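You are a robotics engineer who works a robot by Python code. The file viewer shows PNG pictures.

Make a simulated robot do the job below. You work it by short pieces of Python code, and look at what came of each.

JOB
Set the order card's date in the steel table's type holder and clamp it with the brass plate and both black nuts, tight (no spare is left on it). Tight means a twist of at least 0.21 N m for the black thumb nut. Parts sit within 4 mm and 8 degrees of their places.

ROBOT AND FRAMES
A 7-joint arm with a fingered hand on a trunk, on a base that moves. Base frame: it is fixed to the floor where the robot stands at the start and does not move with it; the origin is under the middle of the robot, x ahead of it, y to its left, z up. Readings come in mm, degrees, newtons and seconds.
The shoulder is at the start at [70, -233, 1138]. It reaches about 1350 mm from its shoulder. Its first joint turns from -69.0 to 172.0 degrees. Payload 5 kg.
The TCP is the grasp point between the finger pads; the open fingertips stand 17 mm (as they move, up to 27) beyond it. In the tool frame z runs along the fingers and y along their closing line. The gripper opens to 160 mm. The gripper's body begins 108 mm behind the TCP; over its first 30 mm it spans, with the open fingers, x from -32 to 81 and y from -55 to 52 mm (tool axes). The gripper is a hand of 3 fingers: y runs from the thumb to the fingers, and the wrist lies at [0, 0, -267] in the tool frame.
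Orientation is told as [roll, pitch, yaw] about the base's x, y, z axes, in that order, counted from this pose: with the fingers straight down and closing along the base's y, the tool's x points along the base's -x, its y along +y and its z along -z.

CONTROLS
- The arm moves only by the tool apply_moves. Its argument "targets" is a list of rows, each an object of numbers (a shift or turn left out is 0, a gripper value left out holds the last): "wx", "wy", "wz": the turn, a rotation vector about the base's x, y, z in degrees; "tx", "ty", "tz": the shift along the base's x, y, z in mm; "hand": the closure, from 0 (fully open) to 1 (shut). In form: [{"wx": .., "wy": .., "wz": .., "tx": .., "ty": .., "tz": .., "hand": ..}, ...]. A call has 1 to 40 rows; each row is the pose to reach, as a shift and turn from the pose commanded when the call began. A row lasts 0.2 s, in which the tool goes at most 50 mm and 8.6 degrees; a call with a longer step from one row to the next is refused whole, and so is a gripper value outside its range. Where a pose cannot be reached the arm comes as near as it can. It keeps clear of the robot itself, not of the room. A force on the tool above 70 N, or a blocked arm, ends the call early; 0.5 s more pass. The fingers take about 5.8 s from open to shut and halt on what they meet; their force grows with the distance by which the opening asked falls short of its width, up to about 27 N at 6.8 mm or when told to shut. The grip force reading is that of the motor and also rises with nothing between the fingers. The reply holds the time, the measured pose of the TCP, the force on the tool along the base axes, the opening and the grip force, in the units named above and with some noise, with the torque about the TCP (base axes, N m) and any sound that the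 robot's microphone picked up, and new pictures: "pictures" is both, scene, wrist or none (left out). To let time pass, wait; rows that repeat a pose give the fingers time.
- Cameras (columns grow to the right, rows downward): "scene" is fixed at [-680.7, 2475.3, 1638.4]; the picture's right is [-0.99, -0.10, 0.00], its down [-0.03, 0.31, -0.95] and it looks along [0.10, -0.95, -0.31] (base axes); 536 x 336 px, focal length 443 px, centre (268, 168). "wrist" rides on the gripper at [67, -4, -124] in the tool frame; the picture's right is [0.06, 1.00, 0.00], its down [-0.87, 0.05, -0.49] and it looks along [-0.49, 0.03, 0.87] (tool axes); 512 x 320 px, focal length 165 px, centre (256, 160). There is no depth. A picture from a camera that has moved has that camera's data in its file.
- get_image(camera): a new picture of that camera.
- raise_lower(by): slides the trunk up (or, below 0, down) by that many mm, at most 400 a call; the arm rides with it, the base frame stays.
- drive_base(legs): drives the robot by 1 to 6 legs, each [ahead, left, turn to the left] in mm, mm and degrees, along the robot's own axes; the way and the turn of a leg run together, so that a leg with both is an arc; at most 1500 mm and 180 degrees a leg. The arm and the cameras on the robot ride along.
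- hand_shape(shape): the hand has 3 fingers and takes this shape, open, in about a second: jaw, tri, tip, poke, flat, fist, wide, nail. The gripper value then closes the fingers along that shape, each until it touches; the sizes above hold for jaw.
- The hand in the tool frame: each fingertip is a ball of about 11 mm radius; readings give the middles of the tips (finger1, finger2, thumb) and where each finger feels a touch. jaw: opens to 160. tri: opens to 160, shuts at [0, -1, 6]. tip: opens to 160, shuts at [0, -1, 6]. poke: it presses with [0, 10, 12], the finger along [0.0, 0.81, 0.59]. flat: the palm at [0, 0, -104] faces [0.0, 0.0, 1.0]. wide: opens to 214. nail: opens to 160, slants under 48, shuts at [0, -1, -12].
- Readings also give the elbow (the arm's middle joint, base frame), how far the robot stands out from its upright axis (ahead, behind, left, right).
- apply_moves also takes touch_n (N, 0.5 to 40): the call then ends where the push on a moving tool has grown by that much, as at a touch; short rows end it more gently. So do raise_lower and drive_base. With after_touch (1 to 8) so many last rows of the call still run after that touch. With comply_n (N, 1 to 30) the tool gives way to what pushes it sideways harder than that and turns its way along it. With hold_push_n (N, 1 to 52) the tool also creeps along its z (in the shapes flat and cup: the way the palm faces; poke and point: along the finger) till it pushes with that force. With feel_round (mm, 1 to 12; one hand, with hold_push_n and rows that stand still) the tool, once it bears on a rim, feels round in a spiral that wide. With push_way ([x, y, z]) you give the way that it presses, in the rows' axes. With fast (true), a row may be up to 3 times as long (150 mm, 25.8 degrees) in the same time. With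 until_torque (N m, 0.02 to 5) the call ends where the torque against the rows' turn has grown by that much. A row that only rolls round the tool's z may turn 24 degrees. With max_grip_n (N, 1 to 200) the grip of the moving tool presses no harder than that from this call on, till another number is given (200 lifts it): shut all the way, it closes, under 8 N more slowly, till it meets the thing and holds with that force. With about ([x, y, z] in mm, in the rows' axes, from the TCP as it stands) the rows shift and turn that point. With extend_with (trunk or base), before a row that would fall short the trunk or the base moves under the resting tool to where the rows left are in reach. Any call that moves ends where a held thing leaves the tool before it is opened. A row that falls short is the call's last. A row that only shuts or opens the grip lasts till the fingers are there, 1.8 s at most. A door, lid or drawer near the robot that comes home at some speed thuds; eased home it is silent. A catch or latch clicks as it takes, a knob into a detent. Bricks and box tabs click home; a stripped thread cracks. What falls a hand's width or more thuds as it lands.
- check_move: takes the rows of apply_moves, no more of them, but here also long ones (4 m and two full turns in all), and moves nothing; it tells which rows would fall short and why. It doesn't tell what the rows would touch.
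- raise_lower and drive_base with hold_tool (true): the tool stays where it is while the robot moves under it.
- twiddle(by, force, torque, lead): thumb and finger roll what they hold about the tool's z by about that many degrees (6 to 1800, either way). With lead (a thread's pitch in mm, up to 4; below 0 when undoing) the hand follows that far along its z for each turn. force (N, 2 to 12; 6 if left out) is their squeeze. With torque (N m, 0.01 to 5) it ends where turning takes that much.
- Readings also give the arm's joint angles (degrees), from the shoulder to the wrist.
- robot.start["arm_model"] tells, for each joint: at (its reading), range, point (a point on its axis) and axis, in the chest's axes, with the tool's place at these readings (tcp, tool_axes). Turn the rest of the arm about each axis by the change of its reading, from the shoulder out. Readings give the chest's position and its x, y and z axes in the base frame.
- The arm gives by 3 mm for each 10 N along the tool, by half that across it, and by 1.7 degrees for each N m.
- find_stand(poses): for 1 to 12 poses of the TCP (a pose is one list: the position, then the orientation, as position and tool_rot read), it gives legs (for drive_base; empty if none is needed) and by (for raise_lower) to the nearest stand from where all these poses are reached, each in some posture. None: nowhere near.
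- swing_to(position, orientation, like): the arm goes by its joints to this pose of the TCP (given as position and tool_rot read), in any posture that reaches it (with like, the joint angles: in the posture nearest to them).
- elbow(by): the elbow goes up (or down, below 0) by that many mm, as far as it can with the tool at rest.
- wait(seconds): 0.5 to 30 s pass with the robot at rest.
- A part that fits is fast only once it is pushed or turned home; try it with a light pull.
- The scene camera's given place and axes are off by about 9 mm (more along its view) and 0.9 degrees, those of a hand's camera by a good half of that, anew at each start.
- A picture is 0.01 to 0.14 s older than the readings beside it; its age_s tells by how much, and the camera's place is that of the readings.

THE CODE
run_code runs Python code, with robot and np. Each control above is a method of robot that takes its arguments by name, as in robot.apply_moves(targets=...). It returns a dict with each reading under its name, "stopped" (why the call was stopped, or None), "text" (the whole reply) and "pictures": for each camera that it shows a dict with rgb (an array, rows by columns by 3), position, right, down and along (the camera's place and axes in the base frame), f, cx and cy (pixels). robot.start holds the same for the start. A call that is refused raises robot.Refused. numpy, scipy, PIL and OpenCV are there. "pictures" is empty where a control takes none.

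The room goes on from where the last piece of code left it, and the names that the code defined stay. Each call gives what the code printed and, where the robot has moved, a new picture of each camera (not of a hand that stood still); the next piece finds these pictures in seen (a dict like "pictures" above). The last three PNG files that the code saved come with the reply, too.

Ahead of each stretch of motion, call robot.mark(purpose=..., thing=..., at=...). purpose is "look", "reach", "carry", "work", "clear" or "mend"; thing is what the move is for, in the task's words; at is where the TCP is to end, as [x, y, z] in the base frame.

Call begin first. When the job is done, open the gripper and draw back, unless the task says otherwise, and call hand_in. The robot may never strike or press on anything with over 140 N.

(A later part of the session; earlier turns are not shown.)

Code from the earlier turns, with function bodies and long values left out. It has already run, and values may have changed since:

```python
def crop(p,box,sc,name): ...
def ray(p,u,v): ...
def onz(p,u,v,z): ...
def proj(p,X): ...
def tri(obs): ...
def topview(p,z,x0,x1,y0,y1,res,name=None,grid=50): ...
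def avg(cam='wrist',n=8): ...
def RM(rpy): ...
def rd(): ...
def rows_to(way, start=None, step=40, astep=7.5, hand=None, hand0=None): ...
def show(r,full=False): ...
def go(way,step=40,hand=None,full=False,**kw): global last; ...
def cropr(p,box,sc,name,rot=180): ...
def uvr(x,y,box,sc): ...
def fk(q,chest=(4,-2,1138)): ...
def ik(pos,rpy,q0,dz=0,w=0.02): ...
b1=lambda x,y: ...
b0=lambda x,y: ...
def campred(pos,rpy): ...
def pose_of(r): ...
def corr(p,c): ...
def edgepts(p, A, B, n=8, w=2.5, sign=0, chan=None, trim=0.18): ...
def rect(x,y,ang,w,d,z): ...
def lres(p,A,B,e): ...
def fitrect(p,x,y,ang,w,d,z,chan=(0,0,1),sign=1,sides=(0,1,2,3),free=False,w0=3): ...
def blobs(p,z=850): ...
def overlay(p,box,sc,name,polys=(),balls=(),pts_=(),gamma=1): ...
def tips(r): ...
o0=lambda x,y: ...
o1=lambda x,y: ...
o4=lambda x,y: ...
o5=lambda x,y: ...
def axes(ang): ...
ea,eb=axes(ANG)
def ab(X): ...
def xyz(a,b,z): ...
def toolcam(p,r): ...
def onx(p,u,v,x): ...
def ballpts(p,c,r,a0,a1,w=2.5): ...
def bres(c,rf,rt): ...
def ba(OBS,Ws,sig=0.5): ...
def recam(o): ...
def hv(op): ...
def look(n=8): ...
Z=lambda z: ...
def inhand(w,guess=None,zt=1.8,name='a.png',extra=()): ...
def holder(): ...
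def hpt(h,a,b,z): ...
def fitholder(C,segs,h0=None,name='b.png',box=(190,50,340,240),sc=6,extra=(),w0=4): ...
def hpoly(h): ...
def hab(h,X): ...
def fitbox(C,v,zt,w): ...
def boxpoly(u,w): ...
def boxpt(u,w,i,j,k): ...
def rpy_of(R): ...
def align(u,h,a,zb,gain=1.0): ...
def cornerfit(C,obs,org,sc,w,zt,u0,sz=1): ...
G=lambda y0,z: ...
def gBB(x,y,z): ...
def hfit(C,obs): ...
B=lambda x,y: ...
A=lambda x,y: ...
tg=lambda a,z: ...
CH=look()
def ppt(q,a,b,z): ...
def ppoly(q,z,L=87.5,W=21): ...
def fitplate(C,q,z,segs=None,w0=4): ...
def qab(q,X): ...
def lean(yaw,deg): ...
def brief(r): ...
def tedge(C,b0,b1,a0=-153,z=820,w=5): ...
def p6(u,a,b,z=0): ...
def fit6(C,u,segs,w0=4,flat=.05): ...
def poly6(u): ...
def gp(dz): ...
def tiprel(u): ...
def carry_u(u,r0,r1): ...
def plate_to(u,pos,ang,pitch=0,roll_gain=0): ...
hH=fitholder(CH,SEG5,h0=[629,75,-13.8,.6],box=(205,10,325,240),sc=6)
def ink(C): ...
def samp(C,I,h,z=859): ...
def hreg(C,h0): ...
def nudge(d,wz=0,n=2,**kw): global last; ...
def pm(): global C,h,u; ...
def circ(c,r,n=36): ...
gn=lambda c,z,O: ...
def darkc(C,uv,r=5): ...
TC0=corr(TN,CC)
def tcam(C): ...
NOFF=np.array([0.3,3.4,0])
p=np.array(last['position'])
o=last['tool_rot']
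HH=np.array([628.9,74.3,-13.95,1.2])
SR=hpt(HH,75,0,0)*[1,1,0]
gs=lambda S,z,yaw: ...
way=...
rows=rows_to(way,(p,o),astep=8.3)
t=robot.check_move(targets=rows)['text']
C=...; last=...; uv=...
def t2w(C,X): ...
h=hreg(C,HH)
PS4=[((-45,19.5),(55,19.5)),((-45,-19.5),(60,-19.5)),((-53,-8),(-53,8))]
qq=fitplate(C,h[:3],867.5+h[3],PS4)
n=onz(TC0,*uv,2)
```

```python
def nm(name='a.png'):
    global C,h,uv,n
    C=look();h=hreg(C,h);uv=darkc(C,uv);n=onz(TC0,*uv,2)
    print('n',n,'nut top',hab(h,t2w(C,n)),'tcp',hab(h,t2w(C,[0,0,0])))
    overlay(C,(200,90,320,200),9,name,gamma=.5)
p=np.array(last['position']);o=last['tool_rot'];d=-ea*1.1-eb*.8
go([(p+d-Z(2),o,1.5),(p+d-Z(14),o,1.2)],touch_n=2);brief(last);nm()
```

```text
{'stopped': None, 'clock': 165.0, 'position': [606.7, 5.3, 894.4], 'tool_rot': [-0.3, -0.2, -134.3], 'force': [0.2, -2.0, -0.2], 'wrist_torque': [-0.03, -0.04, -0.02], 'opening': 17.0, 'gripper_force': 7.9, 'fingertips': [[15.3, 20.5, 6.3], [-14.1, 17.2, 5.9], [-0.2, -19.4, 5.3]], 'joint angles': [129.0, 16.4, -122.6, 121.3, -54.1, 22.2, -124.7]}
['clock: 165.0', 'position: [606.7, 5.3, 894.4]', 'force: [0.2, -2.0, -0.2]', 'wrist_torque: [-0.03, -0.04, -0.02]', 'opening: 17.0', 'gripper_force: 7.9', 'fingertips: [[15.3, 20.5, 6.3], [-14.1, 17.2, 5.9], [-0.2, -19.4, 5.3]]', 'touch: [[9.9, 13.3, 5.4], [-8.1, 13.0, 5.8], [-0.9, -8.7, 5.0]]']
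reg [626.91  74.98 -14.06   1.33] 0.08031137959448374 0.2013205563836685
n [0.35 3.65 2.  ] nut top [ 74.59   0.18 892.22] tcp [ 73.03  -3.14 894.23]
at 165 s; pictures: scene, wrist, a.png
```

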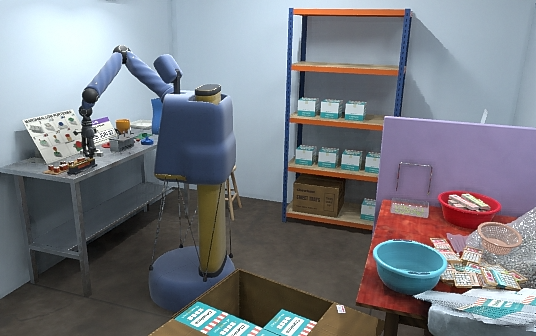

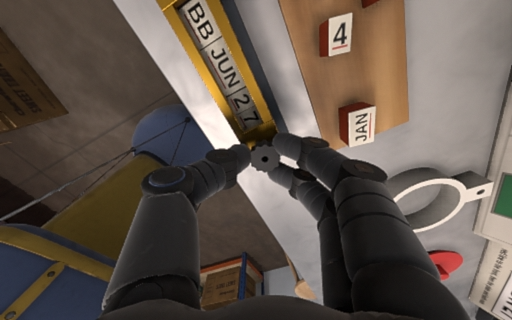

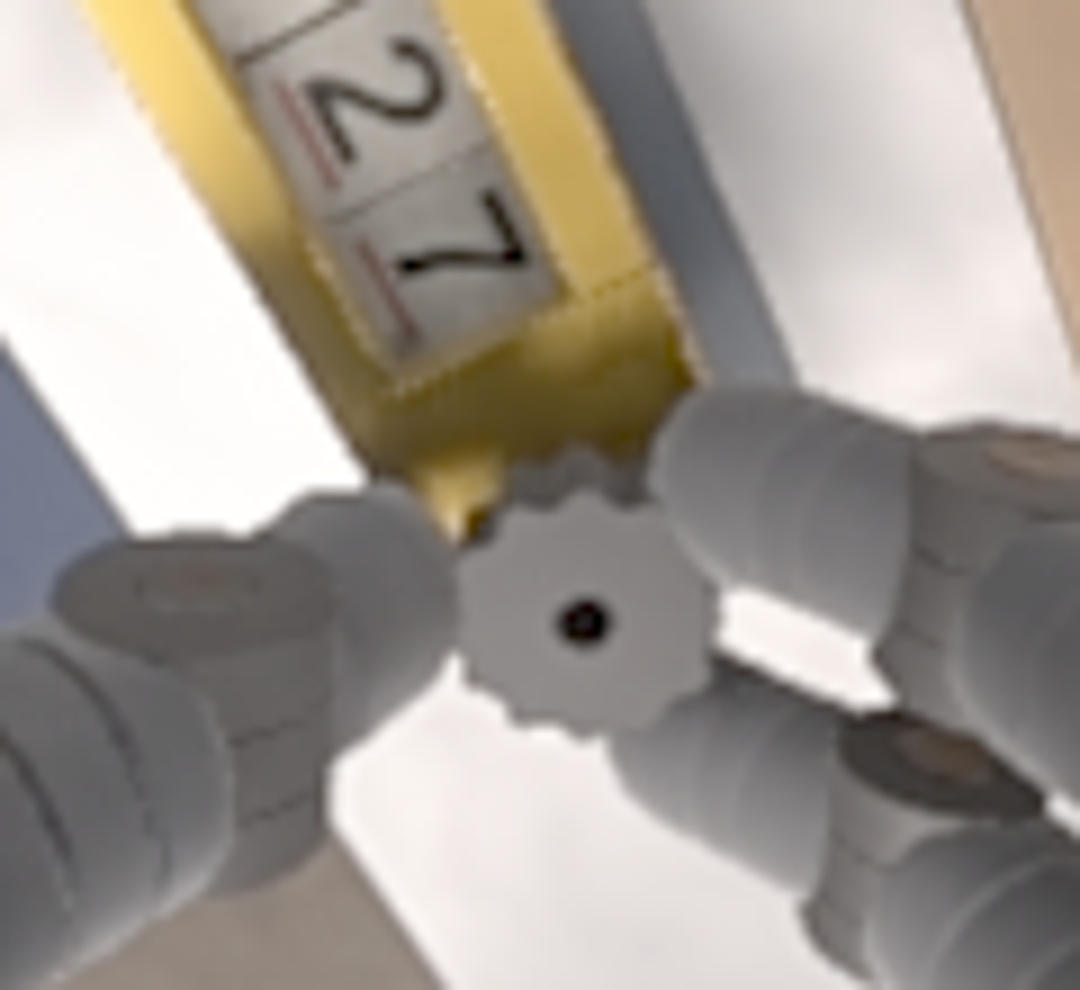

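```python
p=np.array(last['position']);o=last['tool_rot'];d=ea*.5
go([(p+d-Z(1),o,1),(p+d-Z(8),o,1)],touch_n=2);brief(last);nm()
```

```text
{'stopped': "stopped in row 6: the force on the tool changed by as much as was asked; the commanded pose now lies on the row's line, as far along as the tool got", 'clock': 166.7, 'position': [605.8, 3.0, 890.7], 'tool_rot': [-0.3, -0.1, -134.3], 'force': [1.8, 0.4, -1.9], 'wrist_torque': [-0.05, 0.02, 0.03], 'opening': 16.3, 'gripper_force': 8.3, 'fingertips': [[15.3, 20.5, 6.3], [-14.1, 17.2, 5.9], [-0.2, -19.4, 5.3]], 'joint angles': [128.7, 16.5, -122.8, 121.4, -54.1, 21.7, -124.7]}
['clock: 166.7', 'position: [605.8, 3.0, 890.7]', 'force: [1.8, 0.4, -1.9]', 'wrist_torque: [-0.05, 0.02, 0.03]', 'opening: 16.3', 'gripper_force: 8.3', 'fingertips: [[15.3, 20.5, 6.3], [-14.1, 17.2, 5.9], [-0.2, -19.4, 5.3]]', 'touch: [[10.0, 12.6, 6.1], [-8.1, 12.9, 5.3], [-0.1, -9.4, 4.5]]', "stopped in row 6: the force on the tool changed by as much as was asked; the commanded pose now lies on the row's line, as far along as the tool got"]
reg [627.35  75.2  -14.01   1.25] 0.08457173670894785 0.2013205563836685
n [-0.23  3.33  2.  ] nut top [ 76.04  -0.26 888.1 ] tcp [ 74.15  -3.01 890.11]
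at 167 s; pictures: scene, wrist, a.png
```

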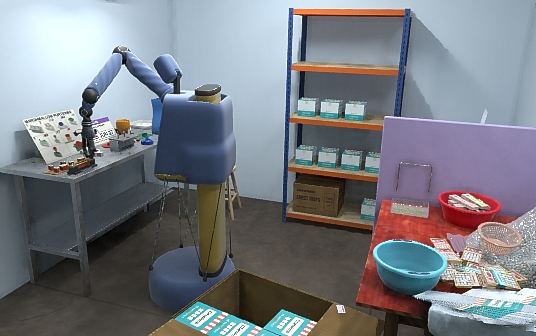

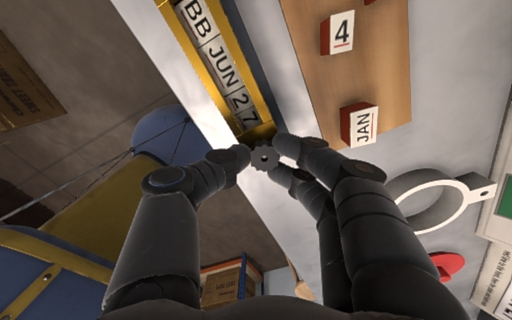

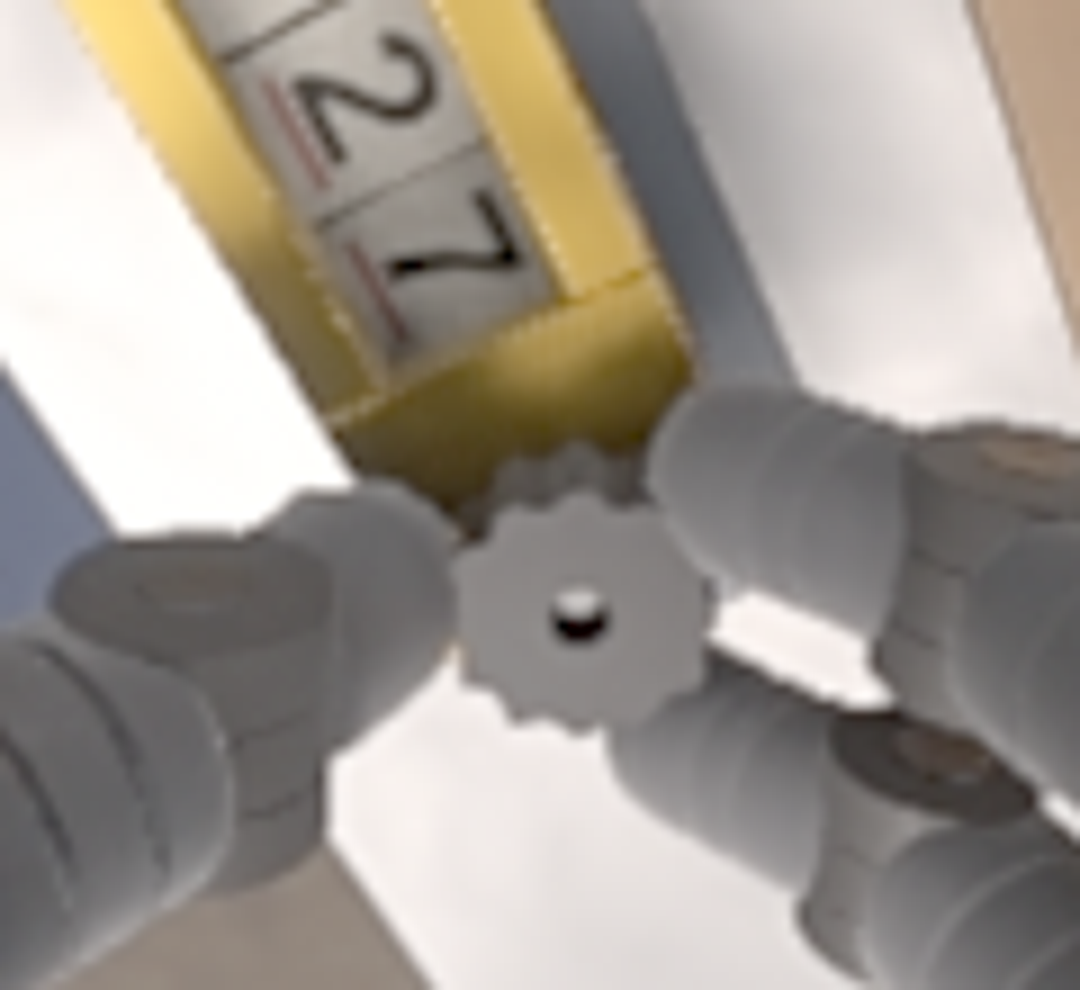

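```python
NOFF=np.array([0.2,3.4,0])
def turn(deg,dz=0,step=20,shift=(0,0,0),hand=None,**kw):
    global last
    n=int(np.ceil(abs(deg)/step));ab_=(RM(last['tool_rot'])@NOFF).tolist()
    rows=[dict(wz=deg*i/n,tz=dz*i/n+shift[2]*min(1,i/3),tx=shift[0]*min(1,i/3),ty=shift[1]*min(1,i/3)) for i in range(1,n+1)]
    if hand is not None:
        for r_ in rows:r_['hand']=hand
    last=robot.apply_moves(targets=rows,about=ab_,**kw);show(last,True)
robot.mark(purpose='work',thing='first black nut',at=(SR+Z(887)).tolist())
try: turn(-280,-1.0,shift=-ea*.5-Z(.6),until_torque=.1)
except robot.Refused as e:
    print('refused',e);turn(-280,-1.0,step=8.4,shift=-ea*.5-Z(.6),until_torque=.1)
nm()
```

```text
clock: 170.0
position: [606.4, -0.6, 888.3]
tool_rot: [0.0, -0.2, -54.2]
force: [3.7, -3.6, -2.0]
wrist_torque: [-0.01, -0.02, 0.0]
opening: 17.7
gripper_force: 8.2
shape: tip
fingertips: [[14.7, 19.1, 6.2], [-14.1, 17.2, 5.9], [-0.2, -19.1, 4.7]]
touch: [[8.9, 12.8, 6.0], [-9.2, 11.7, 6.0], [1.1, -10.3, 3.9]]
joint angles: [114.2, 22.4, -104.5, 120.6, -74.6, 16.2, 151.9]
elbow: [560.1, -412.7, 1347.2]
joints allow a turn about the tool's z of: [20.0, -330.0]
trunk travel left (down, up): [-529.0, 411.0]
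robot x, y, heading: [-1.0, 1.2, -0.1]
stands out: [680.0, 280.0, 280.0, 499.0]
chest position: [5.5, -3.0, 1138.6]
chest axes: [[1.0, -0.0001, -0.0049], [0.0001, 1.0, 0.003], [0.0049, -0.003, 1.0]]
reg [628.31  74.67 -14.11   1.1 ] 0.08845546537043784 0.2013205563836685
n [-0.5   3.04  2.  ] nut top [ 75.42   0.44 887.05] tcp [ 77.41  -1.93 889.03]
at 170 s; pictures: scene, wrist, a.png
```

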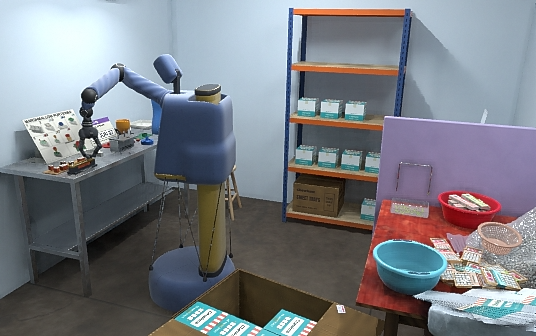

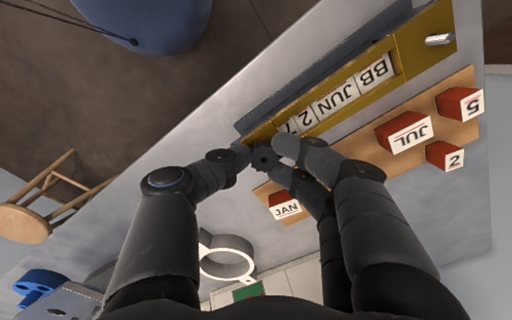

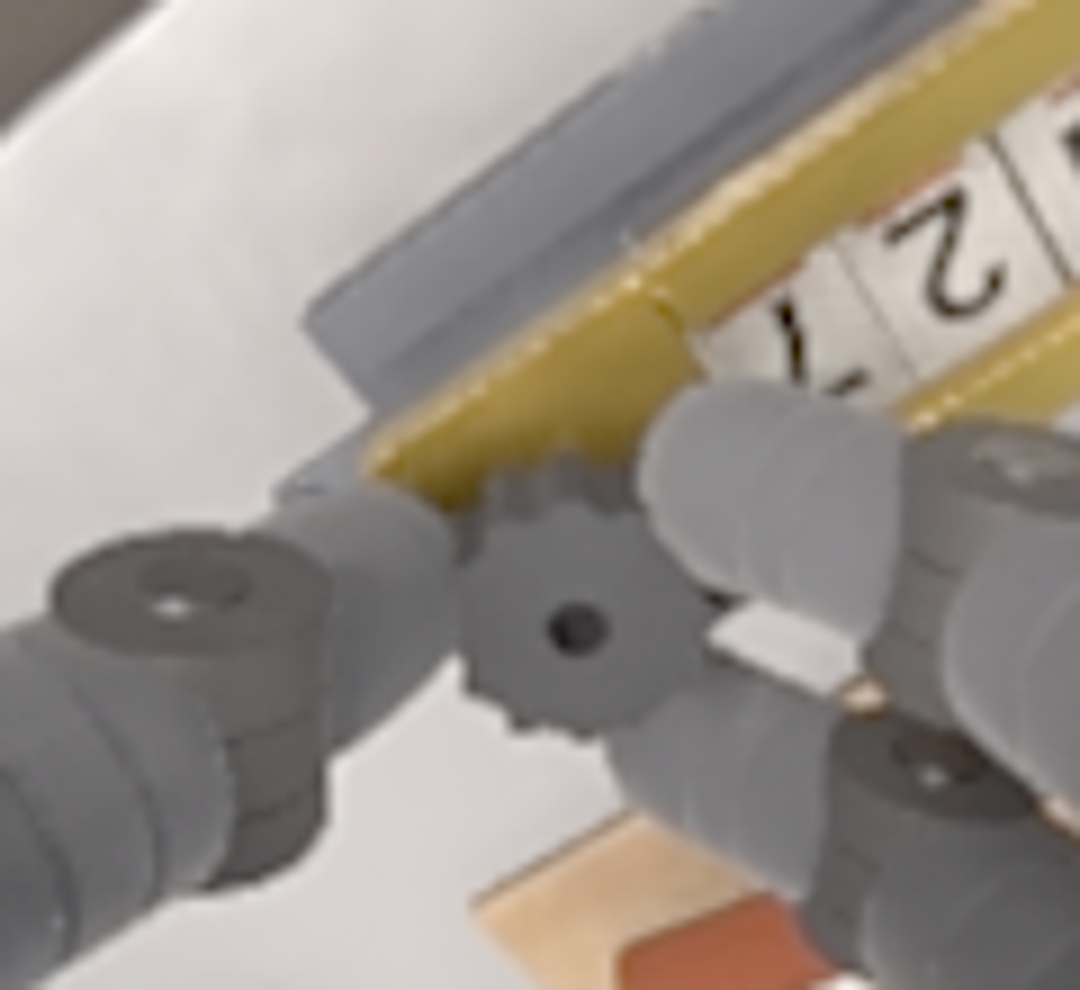

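```python
def regrip(deg,shift=(0,0,0),grip=10):
    global last
    last=robot.apply_moves(targets=[dict(hand=hv(31))]);brief(last)
    n=int(np.ceil(abs(deg)/23));ab_=(RM(last['tool_rot'])@NOFF).tolist()
    last=robot.apply_moves(targets=[dict(wz=deg*i/n,tx=shift[0]*i/n,ty=shift[1]*i/n,tz=shift[2]*i/n) for i in range(1,n+1)],about=ab_);show(last)
regrip(310,(.3,-.3,-.5));nm()
```

```text
['clock: 171.9', 'position: [606.4, -0.7, 887.9]', 'force: [-0.5, 0.1, -0.1]', 'mean force: [0.41, -0.54, 0.14]', 'wrist_torque: [-0.02, 0.04, 0.0]', 'opening: 31.0', 'gripper_force: 0.1', 'fingertips: [[14.9, 25.8, 6.1], [-13.7, 26.0, 6.4], [0.4, -27.6, 4.7]]']
{'stopped': None, 'clock': 175.4, 'position': [605.6, 1.3, 888.9], 'tool_rot': [-0.1, -0.1, -103.9], 'force': [0.4, 0.7, 0.9], 'wrist_torque': [-0.02, -0.01, -0.01], 'opening': 31.0, 'gripper_force': 0.1, 'fingertips': [[14.9, 25.8, 6.1], [-13.7, 26.0, 6.4], [0.4, -27.6, 4.7]], 'joint angles': [131.8, 14.4, -127.1, 121.9, -48.9, 22.2, -153.8]}
reg [625.38  74.08 -13.88   2.02] 0.12914637603205925 0.2013205563836685
n [-1.41  4.2   2.  ] nut top [ 76.93   0.35 886.42] tcp [ 75.51  -3.85 888.41]
at 175 s; pictures: scene, wrist, a.png
```

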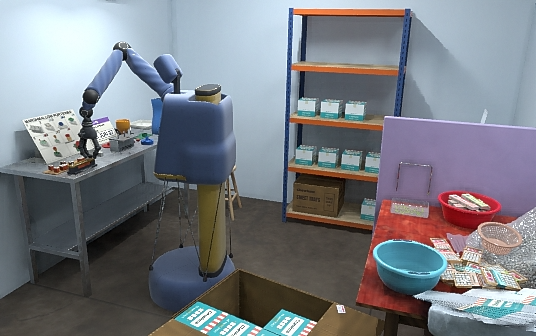

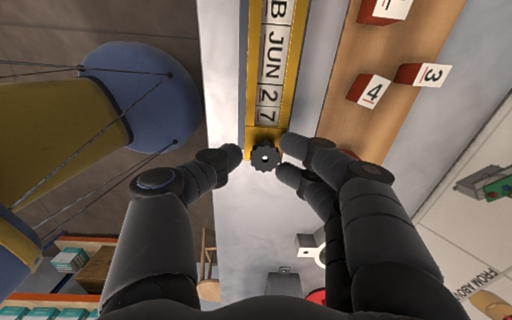

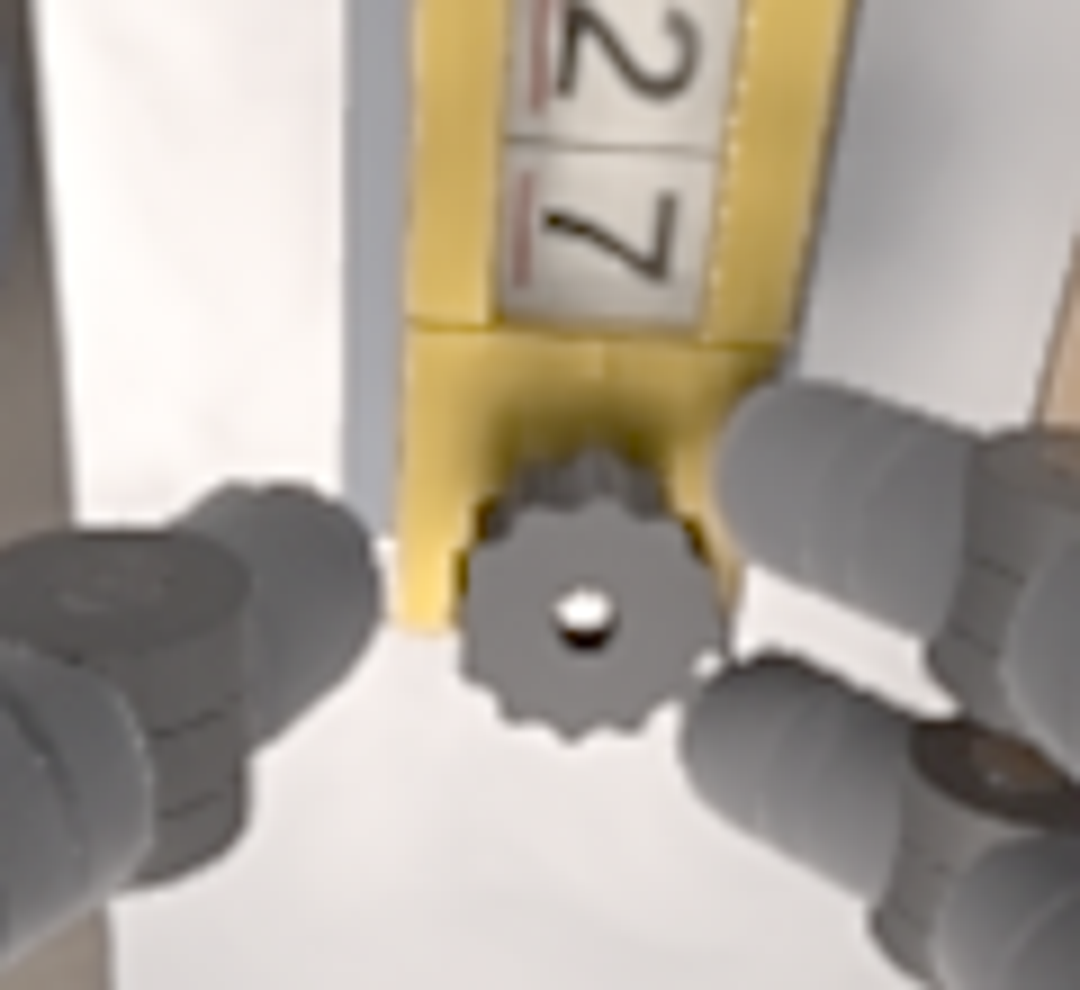

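```python
def holec(C,uv,r=4.6):
    g=C['rgb'].astype(float).mean(2);uv=np.array(uv,float);Y,X=np.mgrid[:320,:512]+.5
    for it in range(5):
        d=np.hypot(X-uv[0],Y-uv[1]);bg=np.median(g[(d>r)&(d<r+2.5)]);w=np.clip(abs(bg-g)/bg-.12,0,.15)*(d<r)
        uv=np.array([(w*X).sum(),(w*Y).sum()])/w.sum()
    return uv
darkc_=darkc;darkc=holec
last=robot.apply_moves(targets=[dict(hand=1)],max_grip_n=11);brief(last)
turn(-305,-1.2,until_torque=.09);nm()
```

```text
['clock: 176.9', 'position: [605.5, 2.0, 888.3]', 'force: [1.2, 0.2, 0.3]', 'mean force: [0.41, 0.31, 0.22]', 'wrist_torque: [-0.02, 0.01, -0.04]', 'opening: 16.0', 'gripper_force: 8.8', 'fingertips: [[15.2, 18.5, 7.0], [-15.2, 18.9, 6.1], [0.2, -18.4, 5.5]]', 'touch: [[9.5, 15.2, 7.0], [-8.5, 12.3, 7.0], [0.5, -9.6, 5.5]]']
clock: 180.6
position: [607.5, 0.4, 885.6]
tool_rot: [-0.1, -0.2, -49.6]
force: [-1.0, -5.9, 0.0]
wrist_torque: [-0.03, 0.02, 0.04]
opening: 16.9
gripper_force: 11.3
shape: tip
fingertips: [[14.7, 18.5, 5.8], [-15.6, 18.3, 5.9], [0.1, -20.7, 4.7]]
touch: [[8.3, 11.9, 5.9], [-9.7, 11.1, 6.0], [0.8, -10.6, 4.0]]
joint angles: [118.2, 21.1, -110.0, 120.7, -69.1, 17.6, 147.8]
elbow: [549.1, -401.7, 1379.5]
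joints allow a turn about the tool's z of: [20.0, -330.0]
trunk travel left (down, up): [-529.0, 411.0]
robot x, y, heading: [-1.0, 1.2, -0.1]
stands out: [679.0, 280.0, 280.0, 491.0]
chest position: [4.0, -2.6, 1138.8]
chest axes: [[1.0, -0.0001, -0.0042], [0.0001, 1.0, 0.0031], [0.0042, -0.0031, 1.0]]
reg [626.75  73.53 -14.16   1.36] 0.10425886648100696 0.2013205563836685
n [-1.83  2.06  2.  ] nut top [ 76.02   1.29 884.99] tcp [ 76.62  -1.41 886.98]
at 181 s; pictures: scene, wrist, a.png
```

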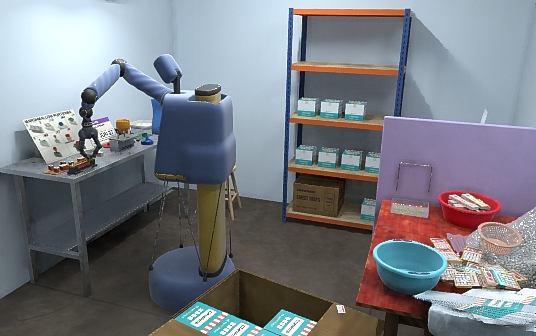

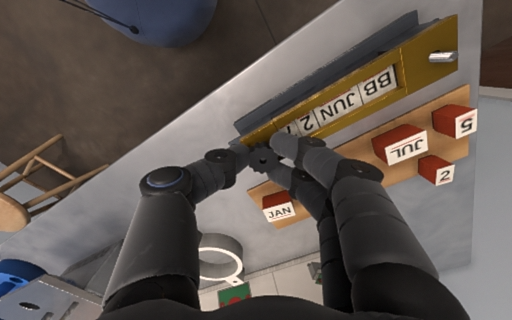

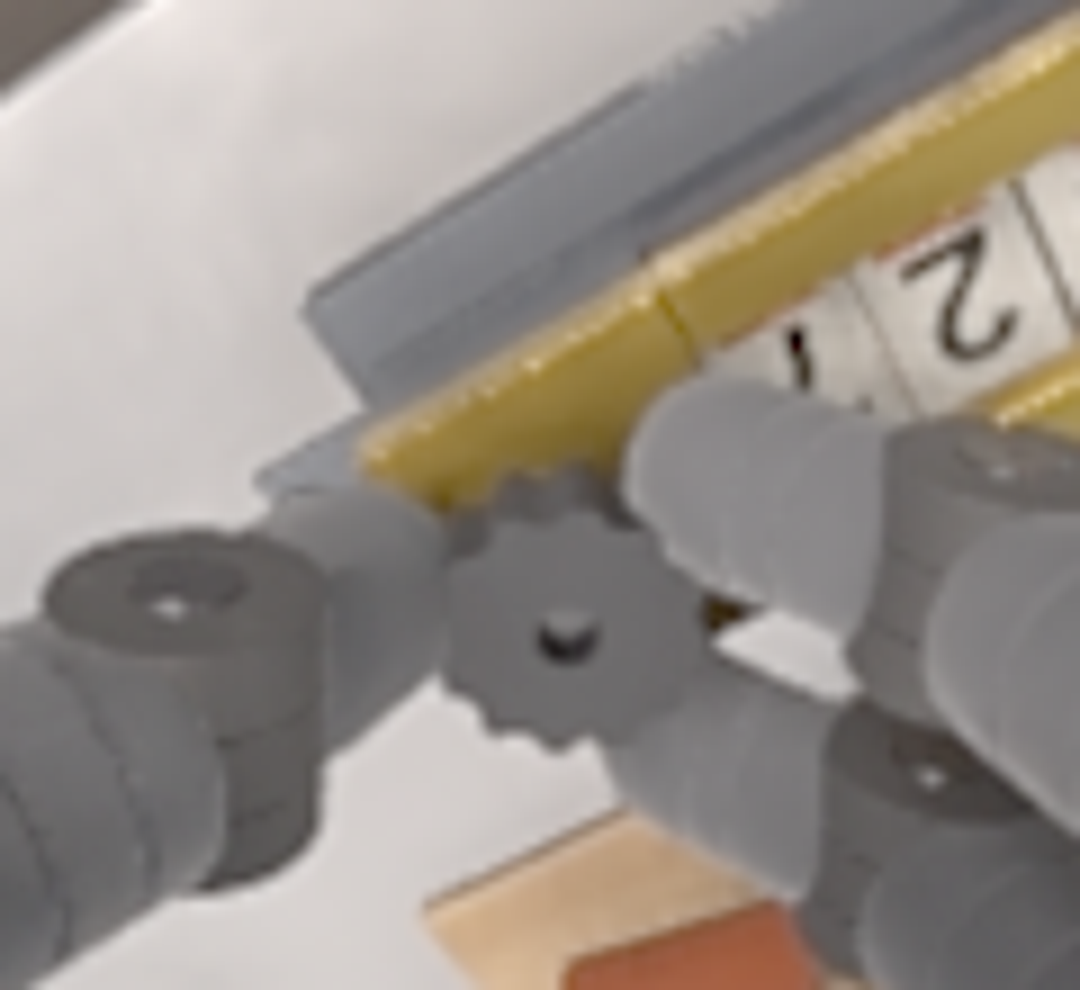

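```python
regrip(305,(0,-.8,.8));nm('b.png')
last=robot.apply_moves(targets=[dict(hand=1)],max_grip_n=11);brief(last)
turn(-305,-.8,until_torque=.09);nm()
```

```text
['clock: 183.1', 'position: [607.2, 0.2, 885.4]', 'force: [0.2, -1.1, 0.3]', 'mean force: [0.03, -0.29, 0.35]', 'wrist_torque: [0.0, 0.02, 0.01]', 'opening: 31.4', 'gripper_force: 0.1', 'fingertips: [[15.5, 27.1, 5.9], [-14.7, 26.6, 6.3], [0.4, -26.9, 5.4]]']
{'stopped': None, 'clock': 186.6, 'position': [607.4, 2.1, 888.4], 'tool_rot': [0.0, -0.2, -103.9], 'force': [-0.1, -1.1, 0.0], 'wrist_torque': [-0.01, 0.03, 0.01], 'opening': 31.1, 'gripper_force': 0.0, 'fingertips': [[15.9, 26.1, 5.7], [-14.7, 26.6, 6.3], [0.4, -26.9, 5.4]], 'joint angles': [134.6, 12.1, -131.2, 122.0, -43.7, 23.1, -152.9]}
reg [627.14  74.55 -13.94   1.08] 0.13159583523470725 0.2013205563836685
n [-0.35  2.63  2.  ] nut top [ 75.27   0.07 885.44] tcp [ 74.91  -2.55 887.44]
['clock: 187.9', 'position: [607.2, 2.3, 888.2]', 'force: [-1.2, 1.7, 0.2]', 'mean force: [-0.04, 0.25, 0.16]', 'wrist_torque: [0.01, -0.01, 0.03]', 'opening: 16.6', 'gripper_force: 10.9', 'fingertips: [[14.7, 18.9, 5.8], [-15.6, 19.3, 5.7], [-0.1, -19.6, 5.2]]', 'touch: [[8.0, 14.6, 5.7], [-9.8, 11.9, 6.6], [1.8, -10.3, 4.7]]']
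clock: 191.6
position: [608.0, -0.8, 887.0]
tool_rot: [0.0, -0.3, -49.3]
force: [-1.0, 1.3, 0.8]
wrist_torque: [-0.06, 0.01, 0.0]
opening: 16.0
gripper_force: 11.0
shape: tip
fingertips: [[14.7, 18.9, 5.8], [-14.8, 18.4, 5.7], [-0.3, -19.6, 5.7]]
touch: [[7.8, 14.9, 5.4], [-9.7, 11.7, 6.2], [2.7, -9.5, 4.4]]
joint angles: [117.5, 21.5, -109.1, 120.9, -70.0, 17.2, 147.4]
elbow: [552.7, -405.0, 1377.6]
joints allow a turn about the tool's z of: [20.0, -330.0]
trunk travel left (down, up): [-530.0, 410.0]
robot x, y, heading: [-1.0, 1.2, -0.1]
stands out: [678.0, 280.0, 280.0, 493.0]
chest position: [4.9, -2.1, 1139.8]
chest axes: [[1.0, 0.0, -0.0042], [0.0, 1.0, 0.0021], [0.0042, -0.0021, 1.0]]
reg [626.88  72.23 -14.08   2.12] 0.10809480961123487 0.2013205563836685
n [-1.13  2.97  2.  ] nut top [ 75.44   0.89 884.81] tcp [ 77.2   -1.76 886.8 ]
at 192 s; pictures: scene, wrist, b.png, a.png
```

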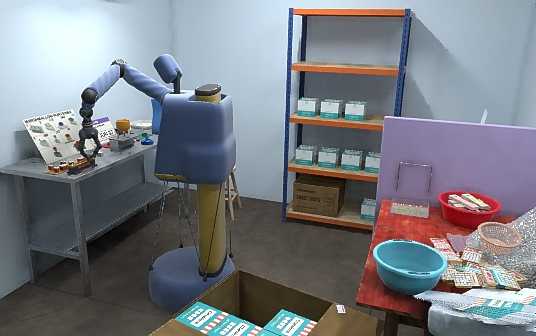

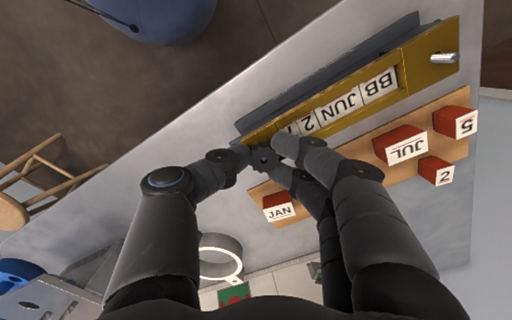

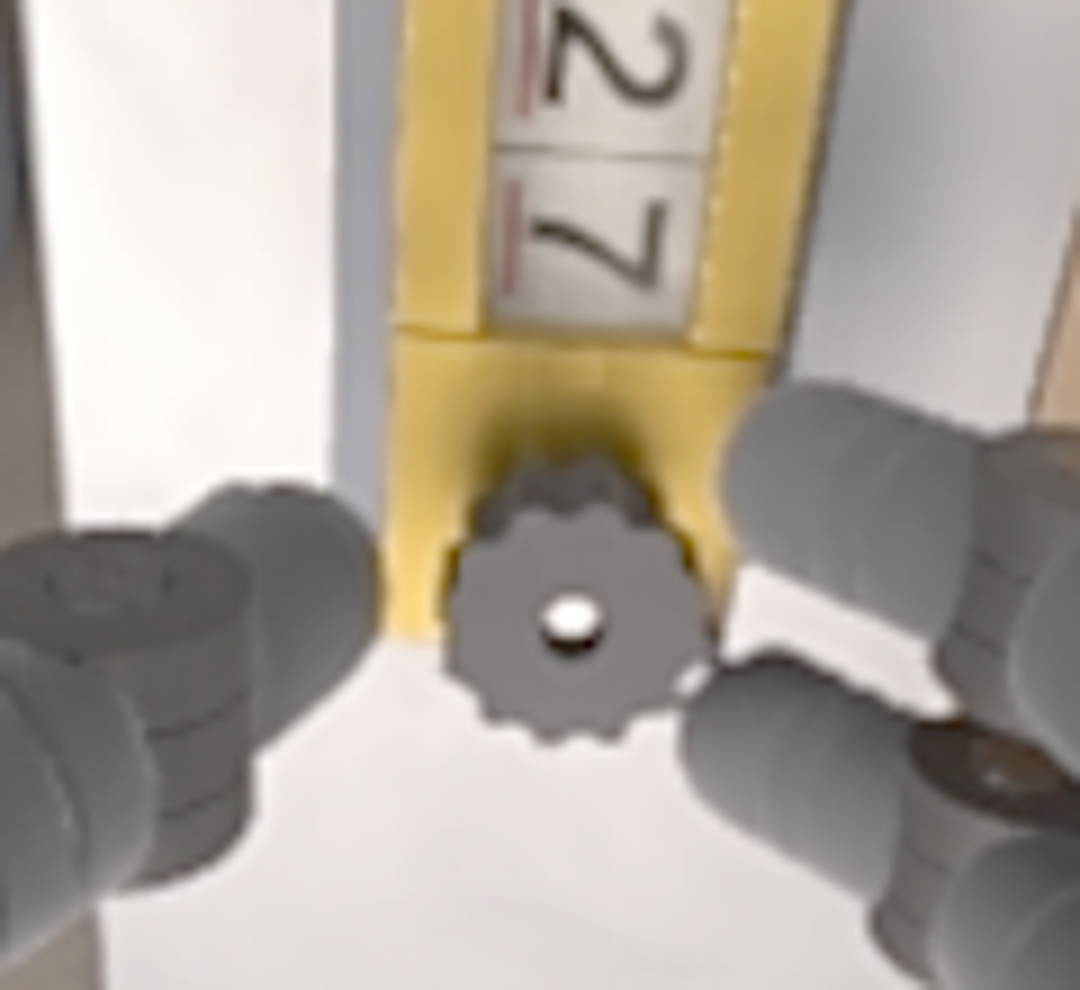

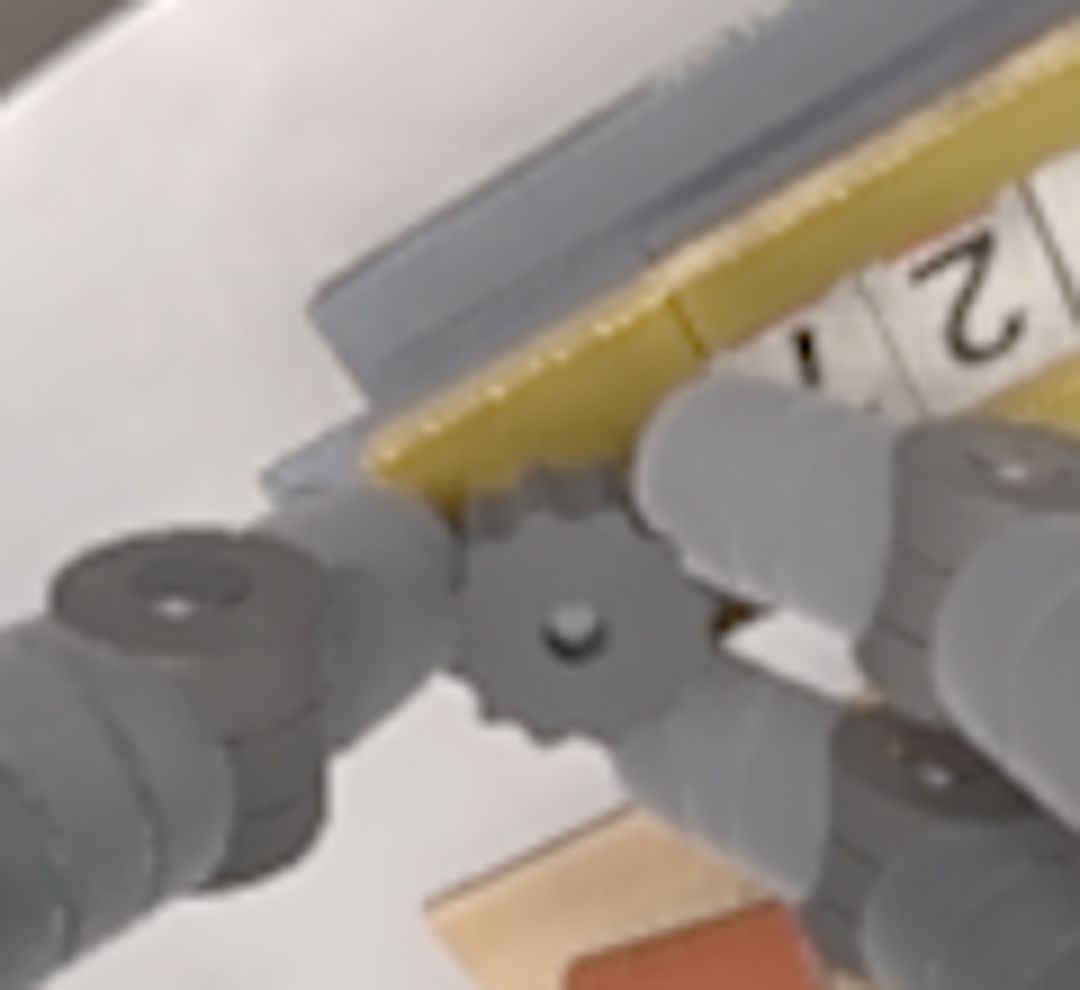

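```python
regrip(305,(0,0,.5));nm('b.png')
last=robot.apply_moves(targets=[dict(hand=1)],max_grip_n=11);brief(last)
turn(-305,-.7,until_torque=.09);nm()
```

```text
['clock: 192.8', 'position: [608.0, -1.2, 887.0]', 'force: [-0.3, 0.0, 0.3]', 'mean force: [-0.56, 0.71, 0.1]', 'wrist_torque: [-0.01, 0.03, -0.01]', 'opening: 31.3', 'gripper_force: 0.2', 'fingertips: [[15.3, 26.1, 5.9], [-15.2, 27.4, 5.2], [0.7, -27.4, 4.4]]']
{'stopped': None, 'clock': 196.2, 'position': [607.8, 2.8, 887.9], 'tool_rot': [0.0, -0.2, -104.0], 'force': [0.4, -0.2, -0.3], 'wrist_torque': [-0.02, -0.01, 0.01], 'opening': 31.8, 'gripper_force': 0.0, 'fingertips': [[15.8, 25.9, 6.1], [-15.2, 27.4, 5.2], [-0.4, -28.6, 4.7]], 'joint angles': [133.9, 12.7, -129.9, 122.0, -45.3, 22.8, -152.9]}
reg [626.68  72.99 -13.96   1.91] 0.1319993699029704 0.2013205563836685
n [0.41 2.82 2.  ] nut top [ 74.5    0.19 885.32] tcp [ 74.89  -2.65 887.32]
['clock: 197.7', 'position: [606.5, 2.0, 888.0]', 'force: [0.0, -0.4, 1.0]', 'mean force: [-0.16, 0.04, 0.26]', 'wrist_torque: [0.02, -0.02, -0.01]', 'opening: 19.8', 'gripper_force: 8.7', 'fingertips: [[15.4, 20.9, 6.0], [-14.8, 20.7, 5.8], [0.0, -19.8, 4.7]]', 'touch: [[9.7, 13.8, 5.7], [-10.0, 12.4, 5.9], [1.5, -9.8, 3.8]]']
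clock: 201.3
position: [607.2, -0.8, 887.5]
tool_rot: [-0.2, 0.0, -49.5]
force: [0.5, -2.7, 3.0]
wrist_torque: [0.02, 0.0, 0.01]
opening: 20.0
gripper_force: 10.5
shape: tip
fingertips: [[14.4, 19.6, 5.0], [-15.1, 18.5, 6.4], [0.0, -19.8, 4.7]]
touch: [[10.3, 13.7, 4.2], [-9.7, 12.9, 6.0], [1.9, -10.9, 3.9]]
joint angles: [117.3, 21.5, -108.9, 120.7, -70.1, 17.3, 147.6]
elbow: [552.3, -404.2, 1375.7]
joints allow a turn about the tool's z of: [20.0, -330.0]
trunk travel left (down, up): [-530.0, 410.0]
robot x, y, heading: [-1.0, 1.2, -0.1]
stands out: [679.0, 280.0, 280.0, 494.0]
chest position: [4.1, -3.6, 1140.0]
chest axes: [[1.0, 0.0, -0.0042], [0.0, 1.0, 0.0027], [0.0042, -0.0027, 1.0]]
reg [628.32  73.92 -14.06   0.89] 0.10451432542309373 0.2013205563836685
n [-0.18  3.1   2.  ] nut top [ 75.17   0.56 884.84] tcp [ 77.59  -1.39 886.83]
at 201 s; pictures: scene, wrist, b.png, a.png
```

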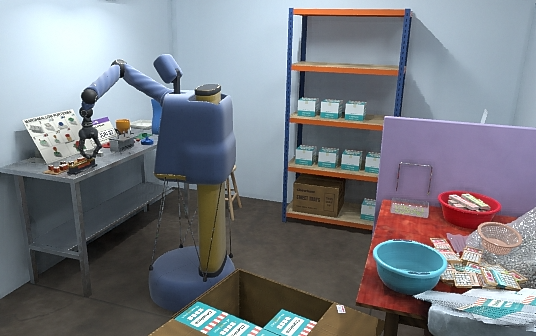

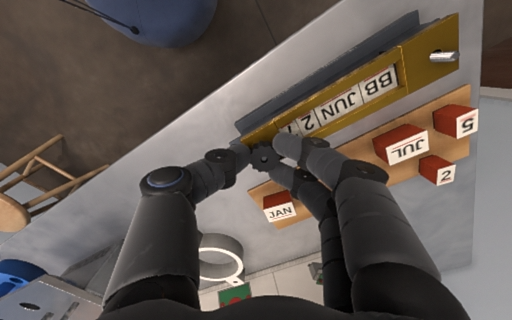

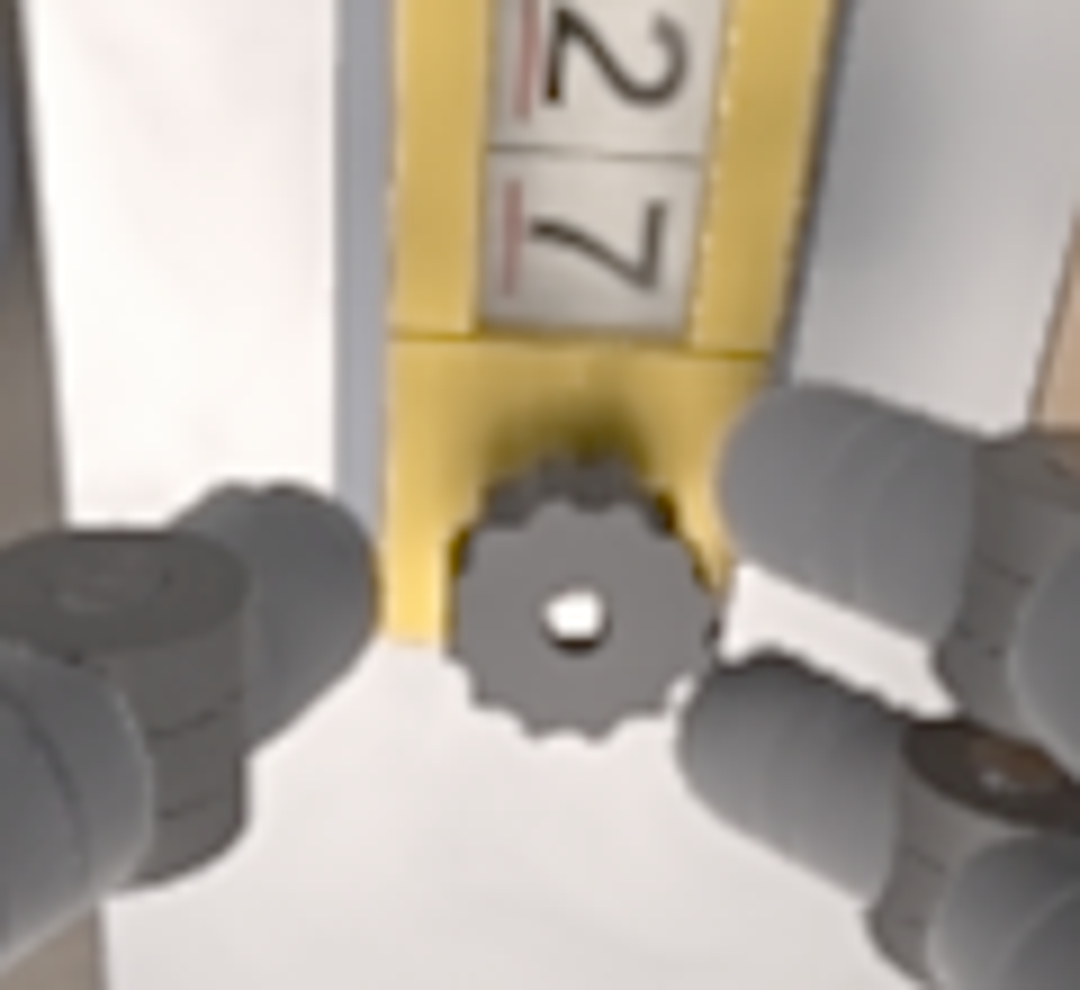

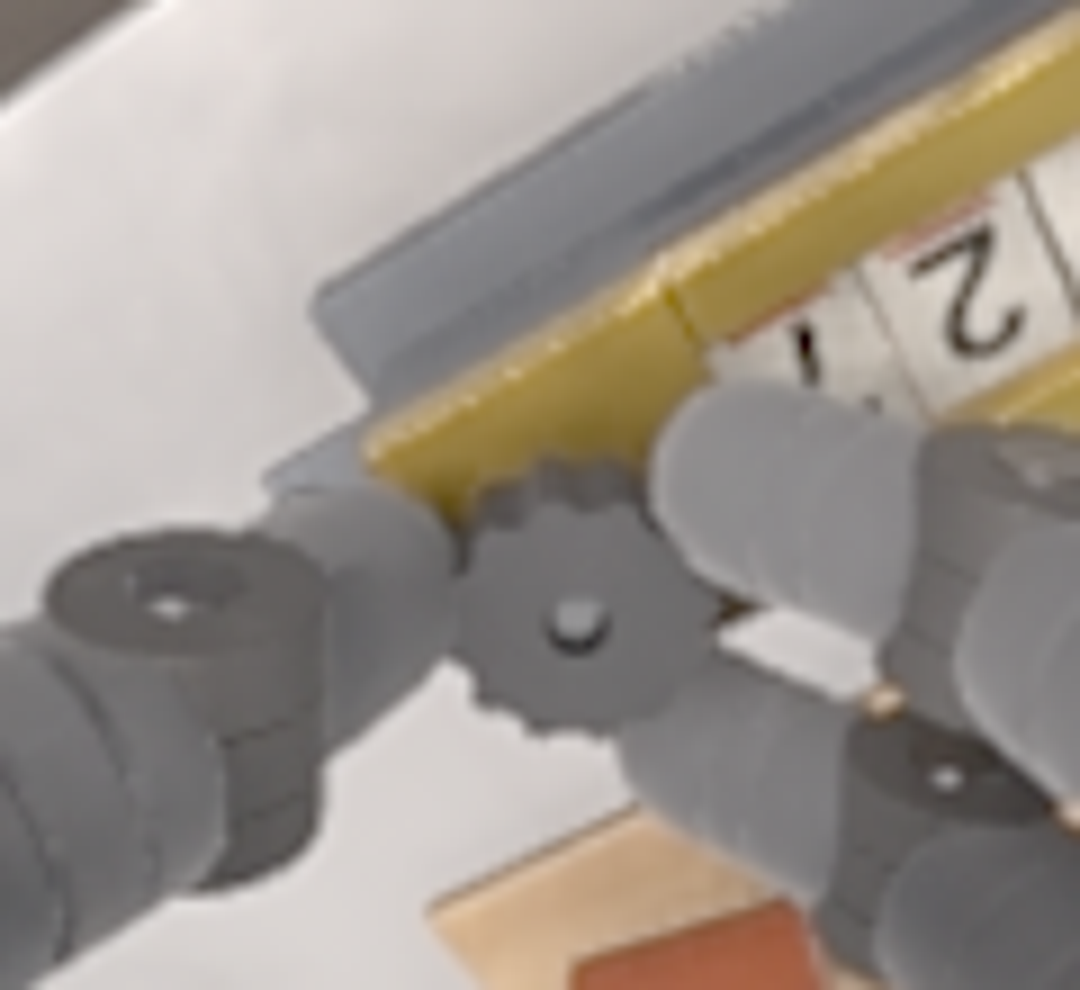

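```python
regrip(305,(0,0,.6));nm('b.png')
last=robot.apply_moves(targets=[dict(hand=1)],max_grip_n=12);brief(last)
turn(-305,-.5,until_torque=.09);nm()
```

```text
['clock: 202.7', 'position: [607.3, -0.4, 887.4]', 'force: [0.2, 0.2, -0.1]', 'mean force: [-0.14, -0.82, 1.0]', 'wrist_torque: [-0.06, 0.01, 0.03]', 'opening: 30.3', 'gripper_force: 0.1', 'fingertips: [[14.8, 25.7, 6.0], [-15.2, 26.2, 6.5], [0.0, -28.0, 5.3]]']
{'stopped': None, 'clock': 206.1, 'position': [605.9, 3.7, 887.4], 'tool_rot': [0.0, -0.1, -104.1], 'force': [0.2, -0.1, 0.1], 'wrist_torque': [-0.01, 0.01, -0.01], 'opening': 31.1, 'gripper_force': 0.0, 'fingertips': [[14.7, 26.2, 6.5], [-15.2, 26.2, 6.5], [0.0, -28.0, 5.3]], 'joint angles': [134.0, 12.7, -130.1, 122.0, -45.1, 22.8, -152.9]}
reg [626.71  73.54 -13.98   1.8 ] 0.13596215810896187 0.2013205563836685
n [0.4  3.13 2.  ] nut top [ 74.12   0.26 885.03] tcp [ 74.5   -2.88 887.02]
['clock: 207.8', 'position: [605.8, 3.7, 887.1]', 'force: [0.7, -0.5, -0.2]', 'mean force: [0.4, -0.17, 0.07]', 'wrist_torque: [-0.03, 0.01, -0.02]', 'opening: 19.0', 'gripper_force: 8.5', 'fingertips: [[14.7, 20.9, 5.7], [-15.0, 20.1, 5.7], [0.2, -19.3, 4.1]]', 'touch: [[10.2, 12.5, 6.1], [-8.5, 15.2, 5.7], [-2.1, -9.9, 3.4]]']
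clock: 211.8
position: [607.3, -0.3, 887.0]
tool_rot: [0.1, 0.1, -48.9]
force: [-0.9, 0.6, -0.9]
wrist_torque: [0.0, -0.02, 0.06]
opening: 18.3
gripper_force: 10.0
shape: tip
fingertips: [[15.1, 18.2, 6.1], [-14.7, 18.5, 6.0], [0.1, -19.6, 3.6]]
touch: [[10.2, 12.8, 5.3], [-8.6, 13.3, 6.6], [-0.5, -9.2, 3.7]]
joint angles: [117.1, 21.8, -108.7, 120.9, -70.1, 17.2, 146.9]
elbow: [553.0, -406.9, 1376.1]
joints allow a turn about the tool's z of: [20.0, -320.0]
trunk travel left (down, up): [-530.0, 410.0]
robot x, y, heading: [-1.0, 1.2, -0.1]
stands out: [678.0, 280.0, 280.0, 496.0]
chest position: [3.9, -2.3, 1139.3]
chest axes: [[1.0, 0.0, -0.0044], [0.0, 1.0, 0.0025], [0.0044, -0.0025, 1.0]]
stopped in row 16: the torque grew by the amount asked; the commanded pose is now the measured one
reg [627.84  73.36 -13.96   0.44] 0.10898362944220956 0.2013205563836685
n [0.21 3.25 2.  ] nut top [ 74.61   0.03 884.67] tcp [ 77.4   -1.68 886.66]
at 212 s; pictures: scene, wrist, b.png, a.png
```

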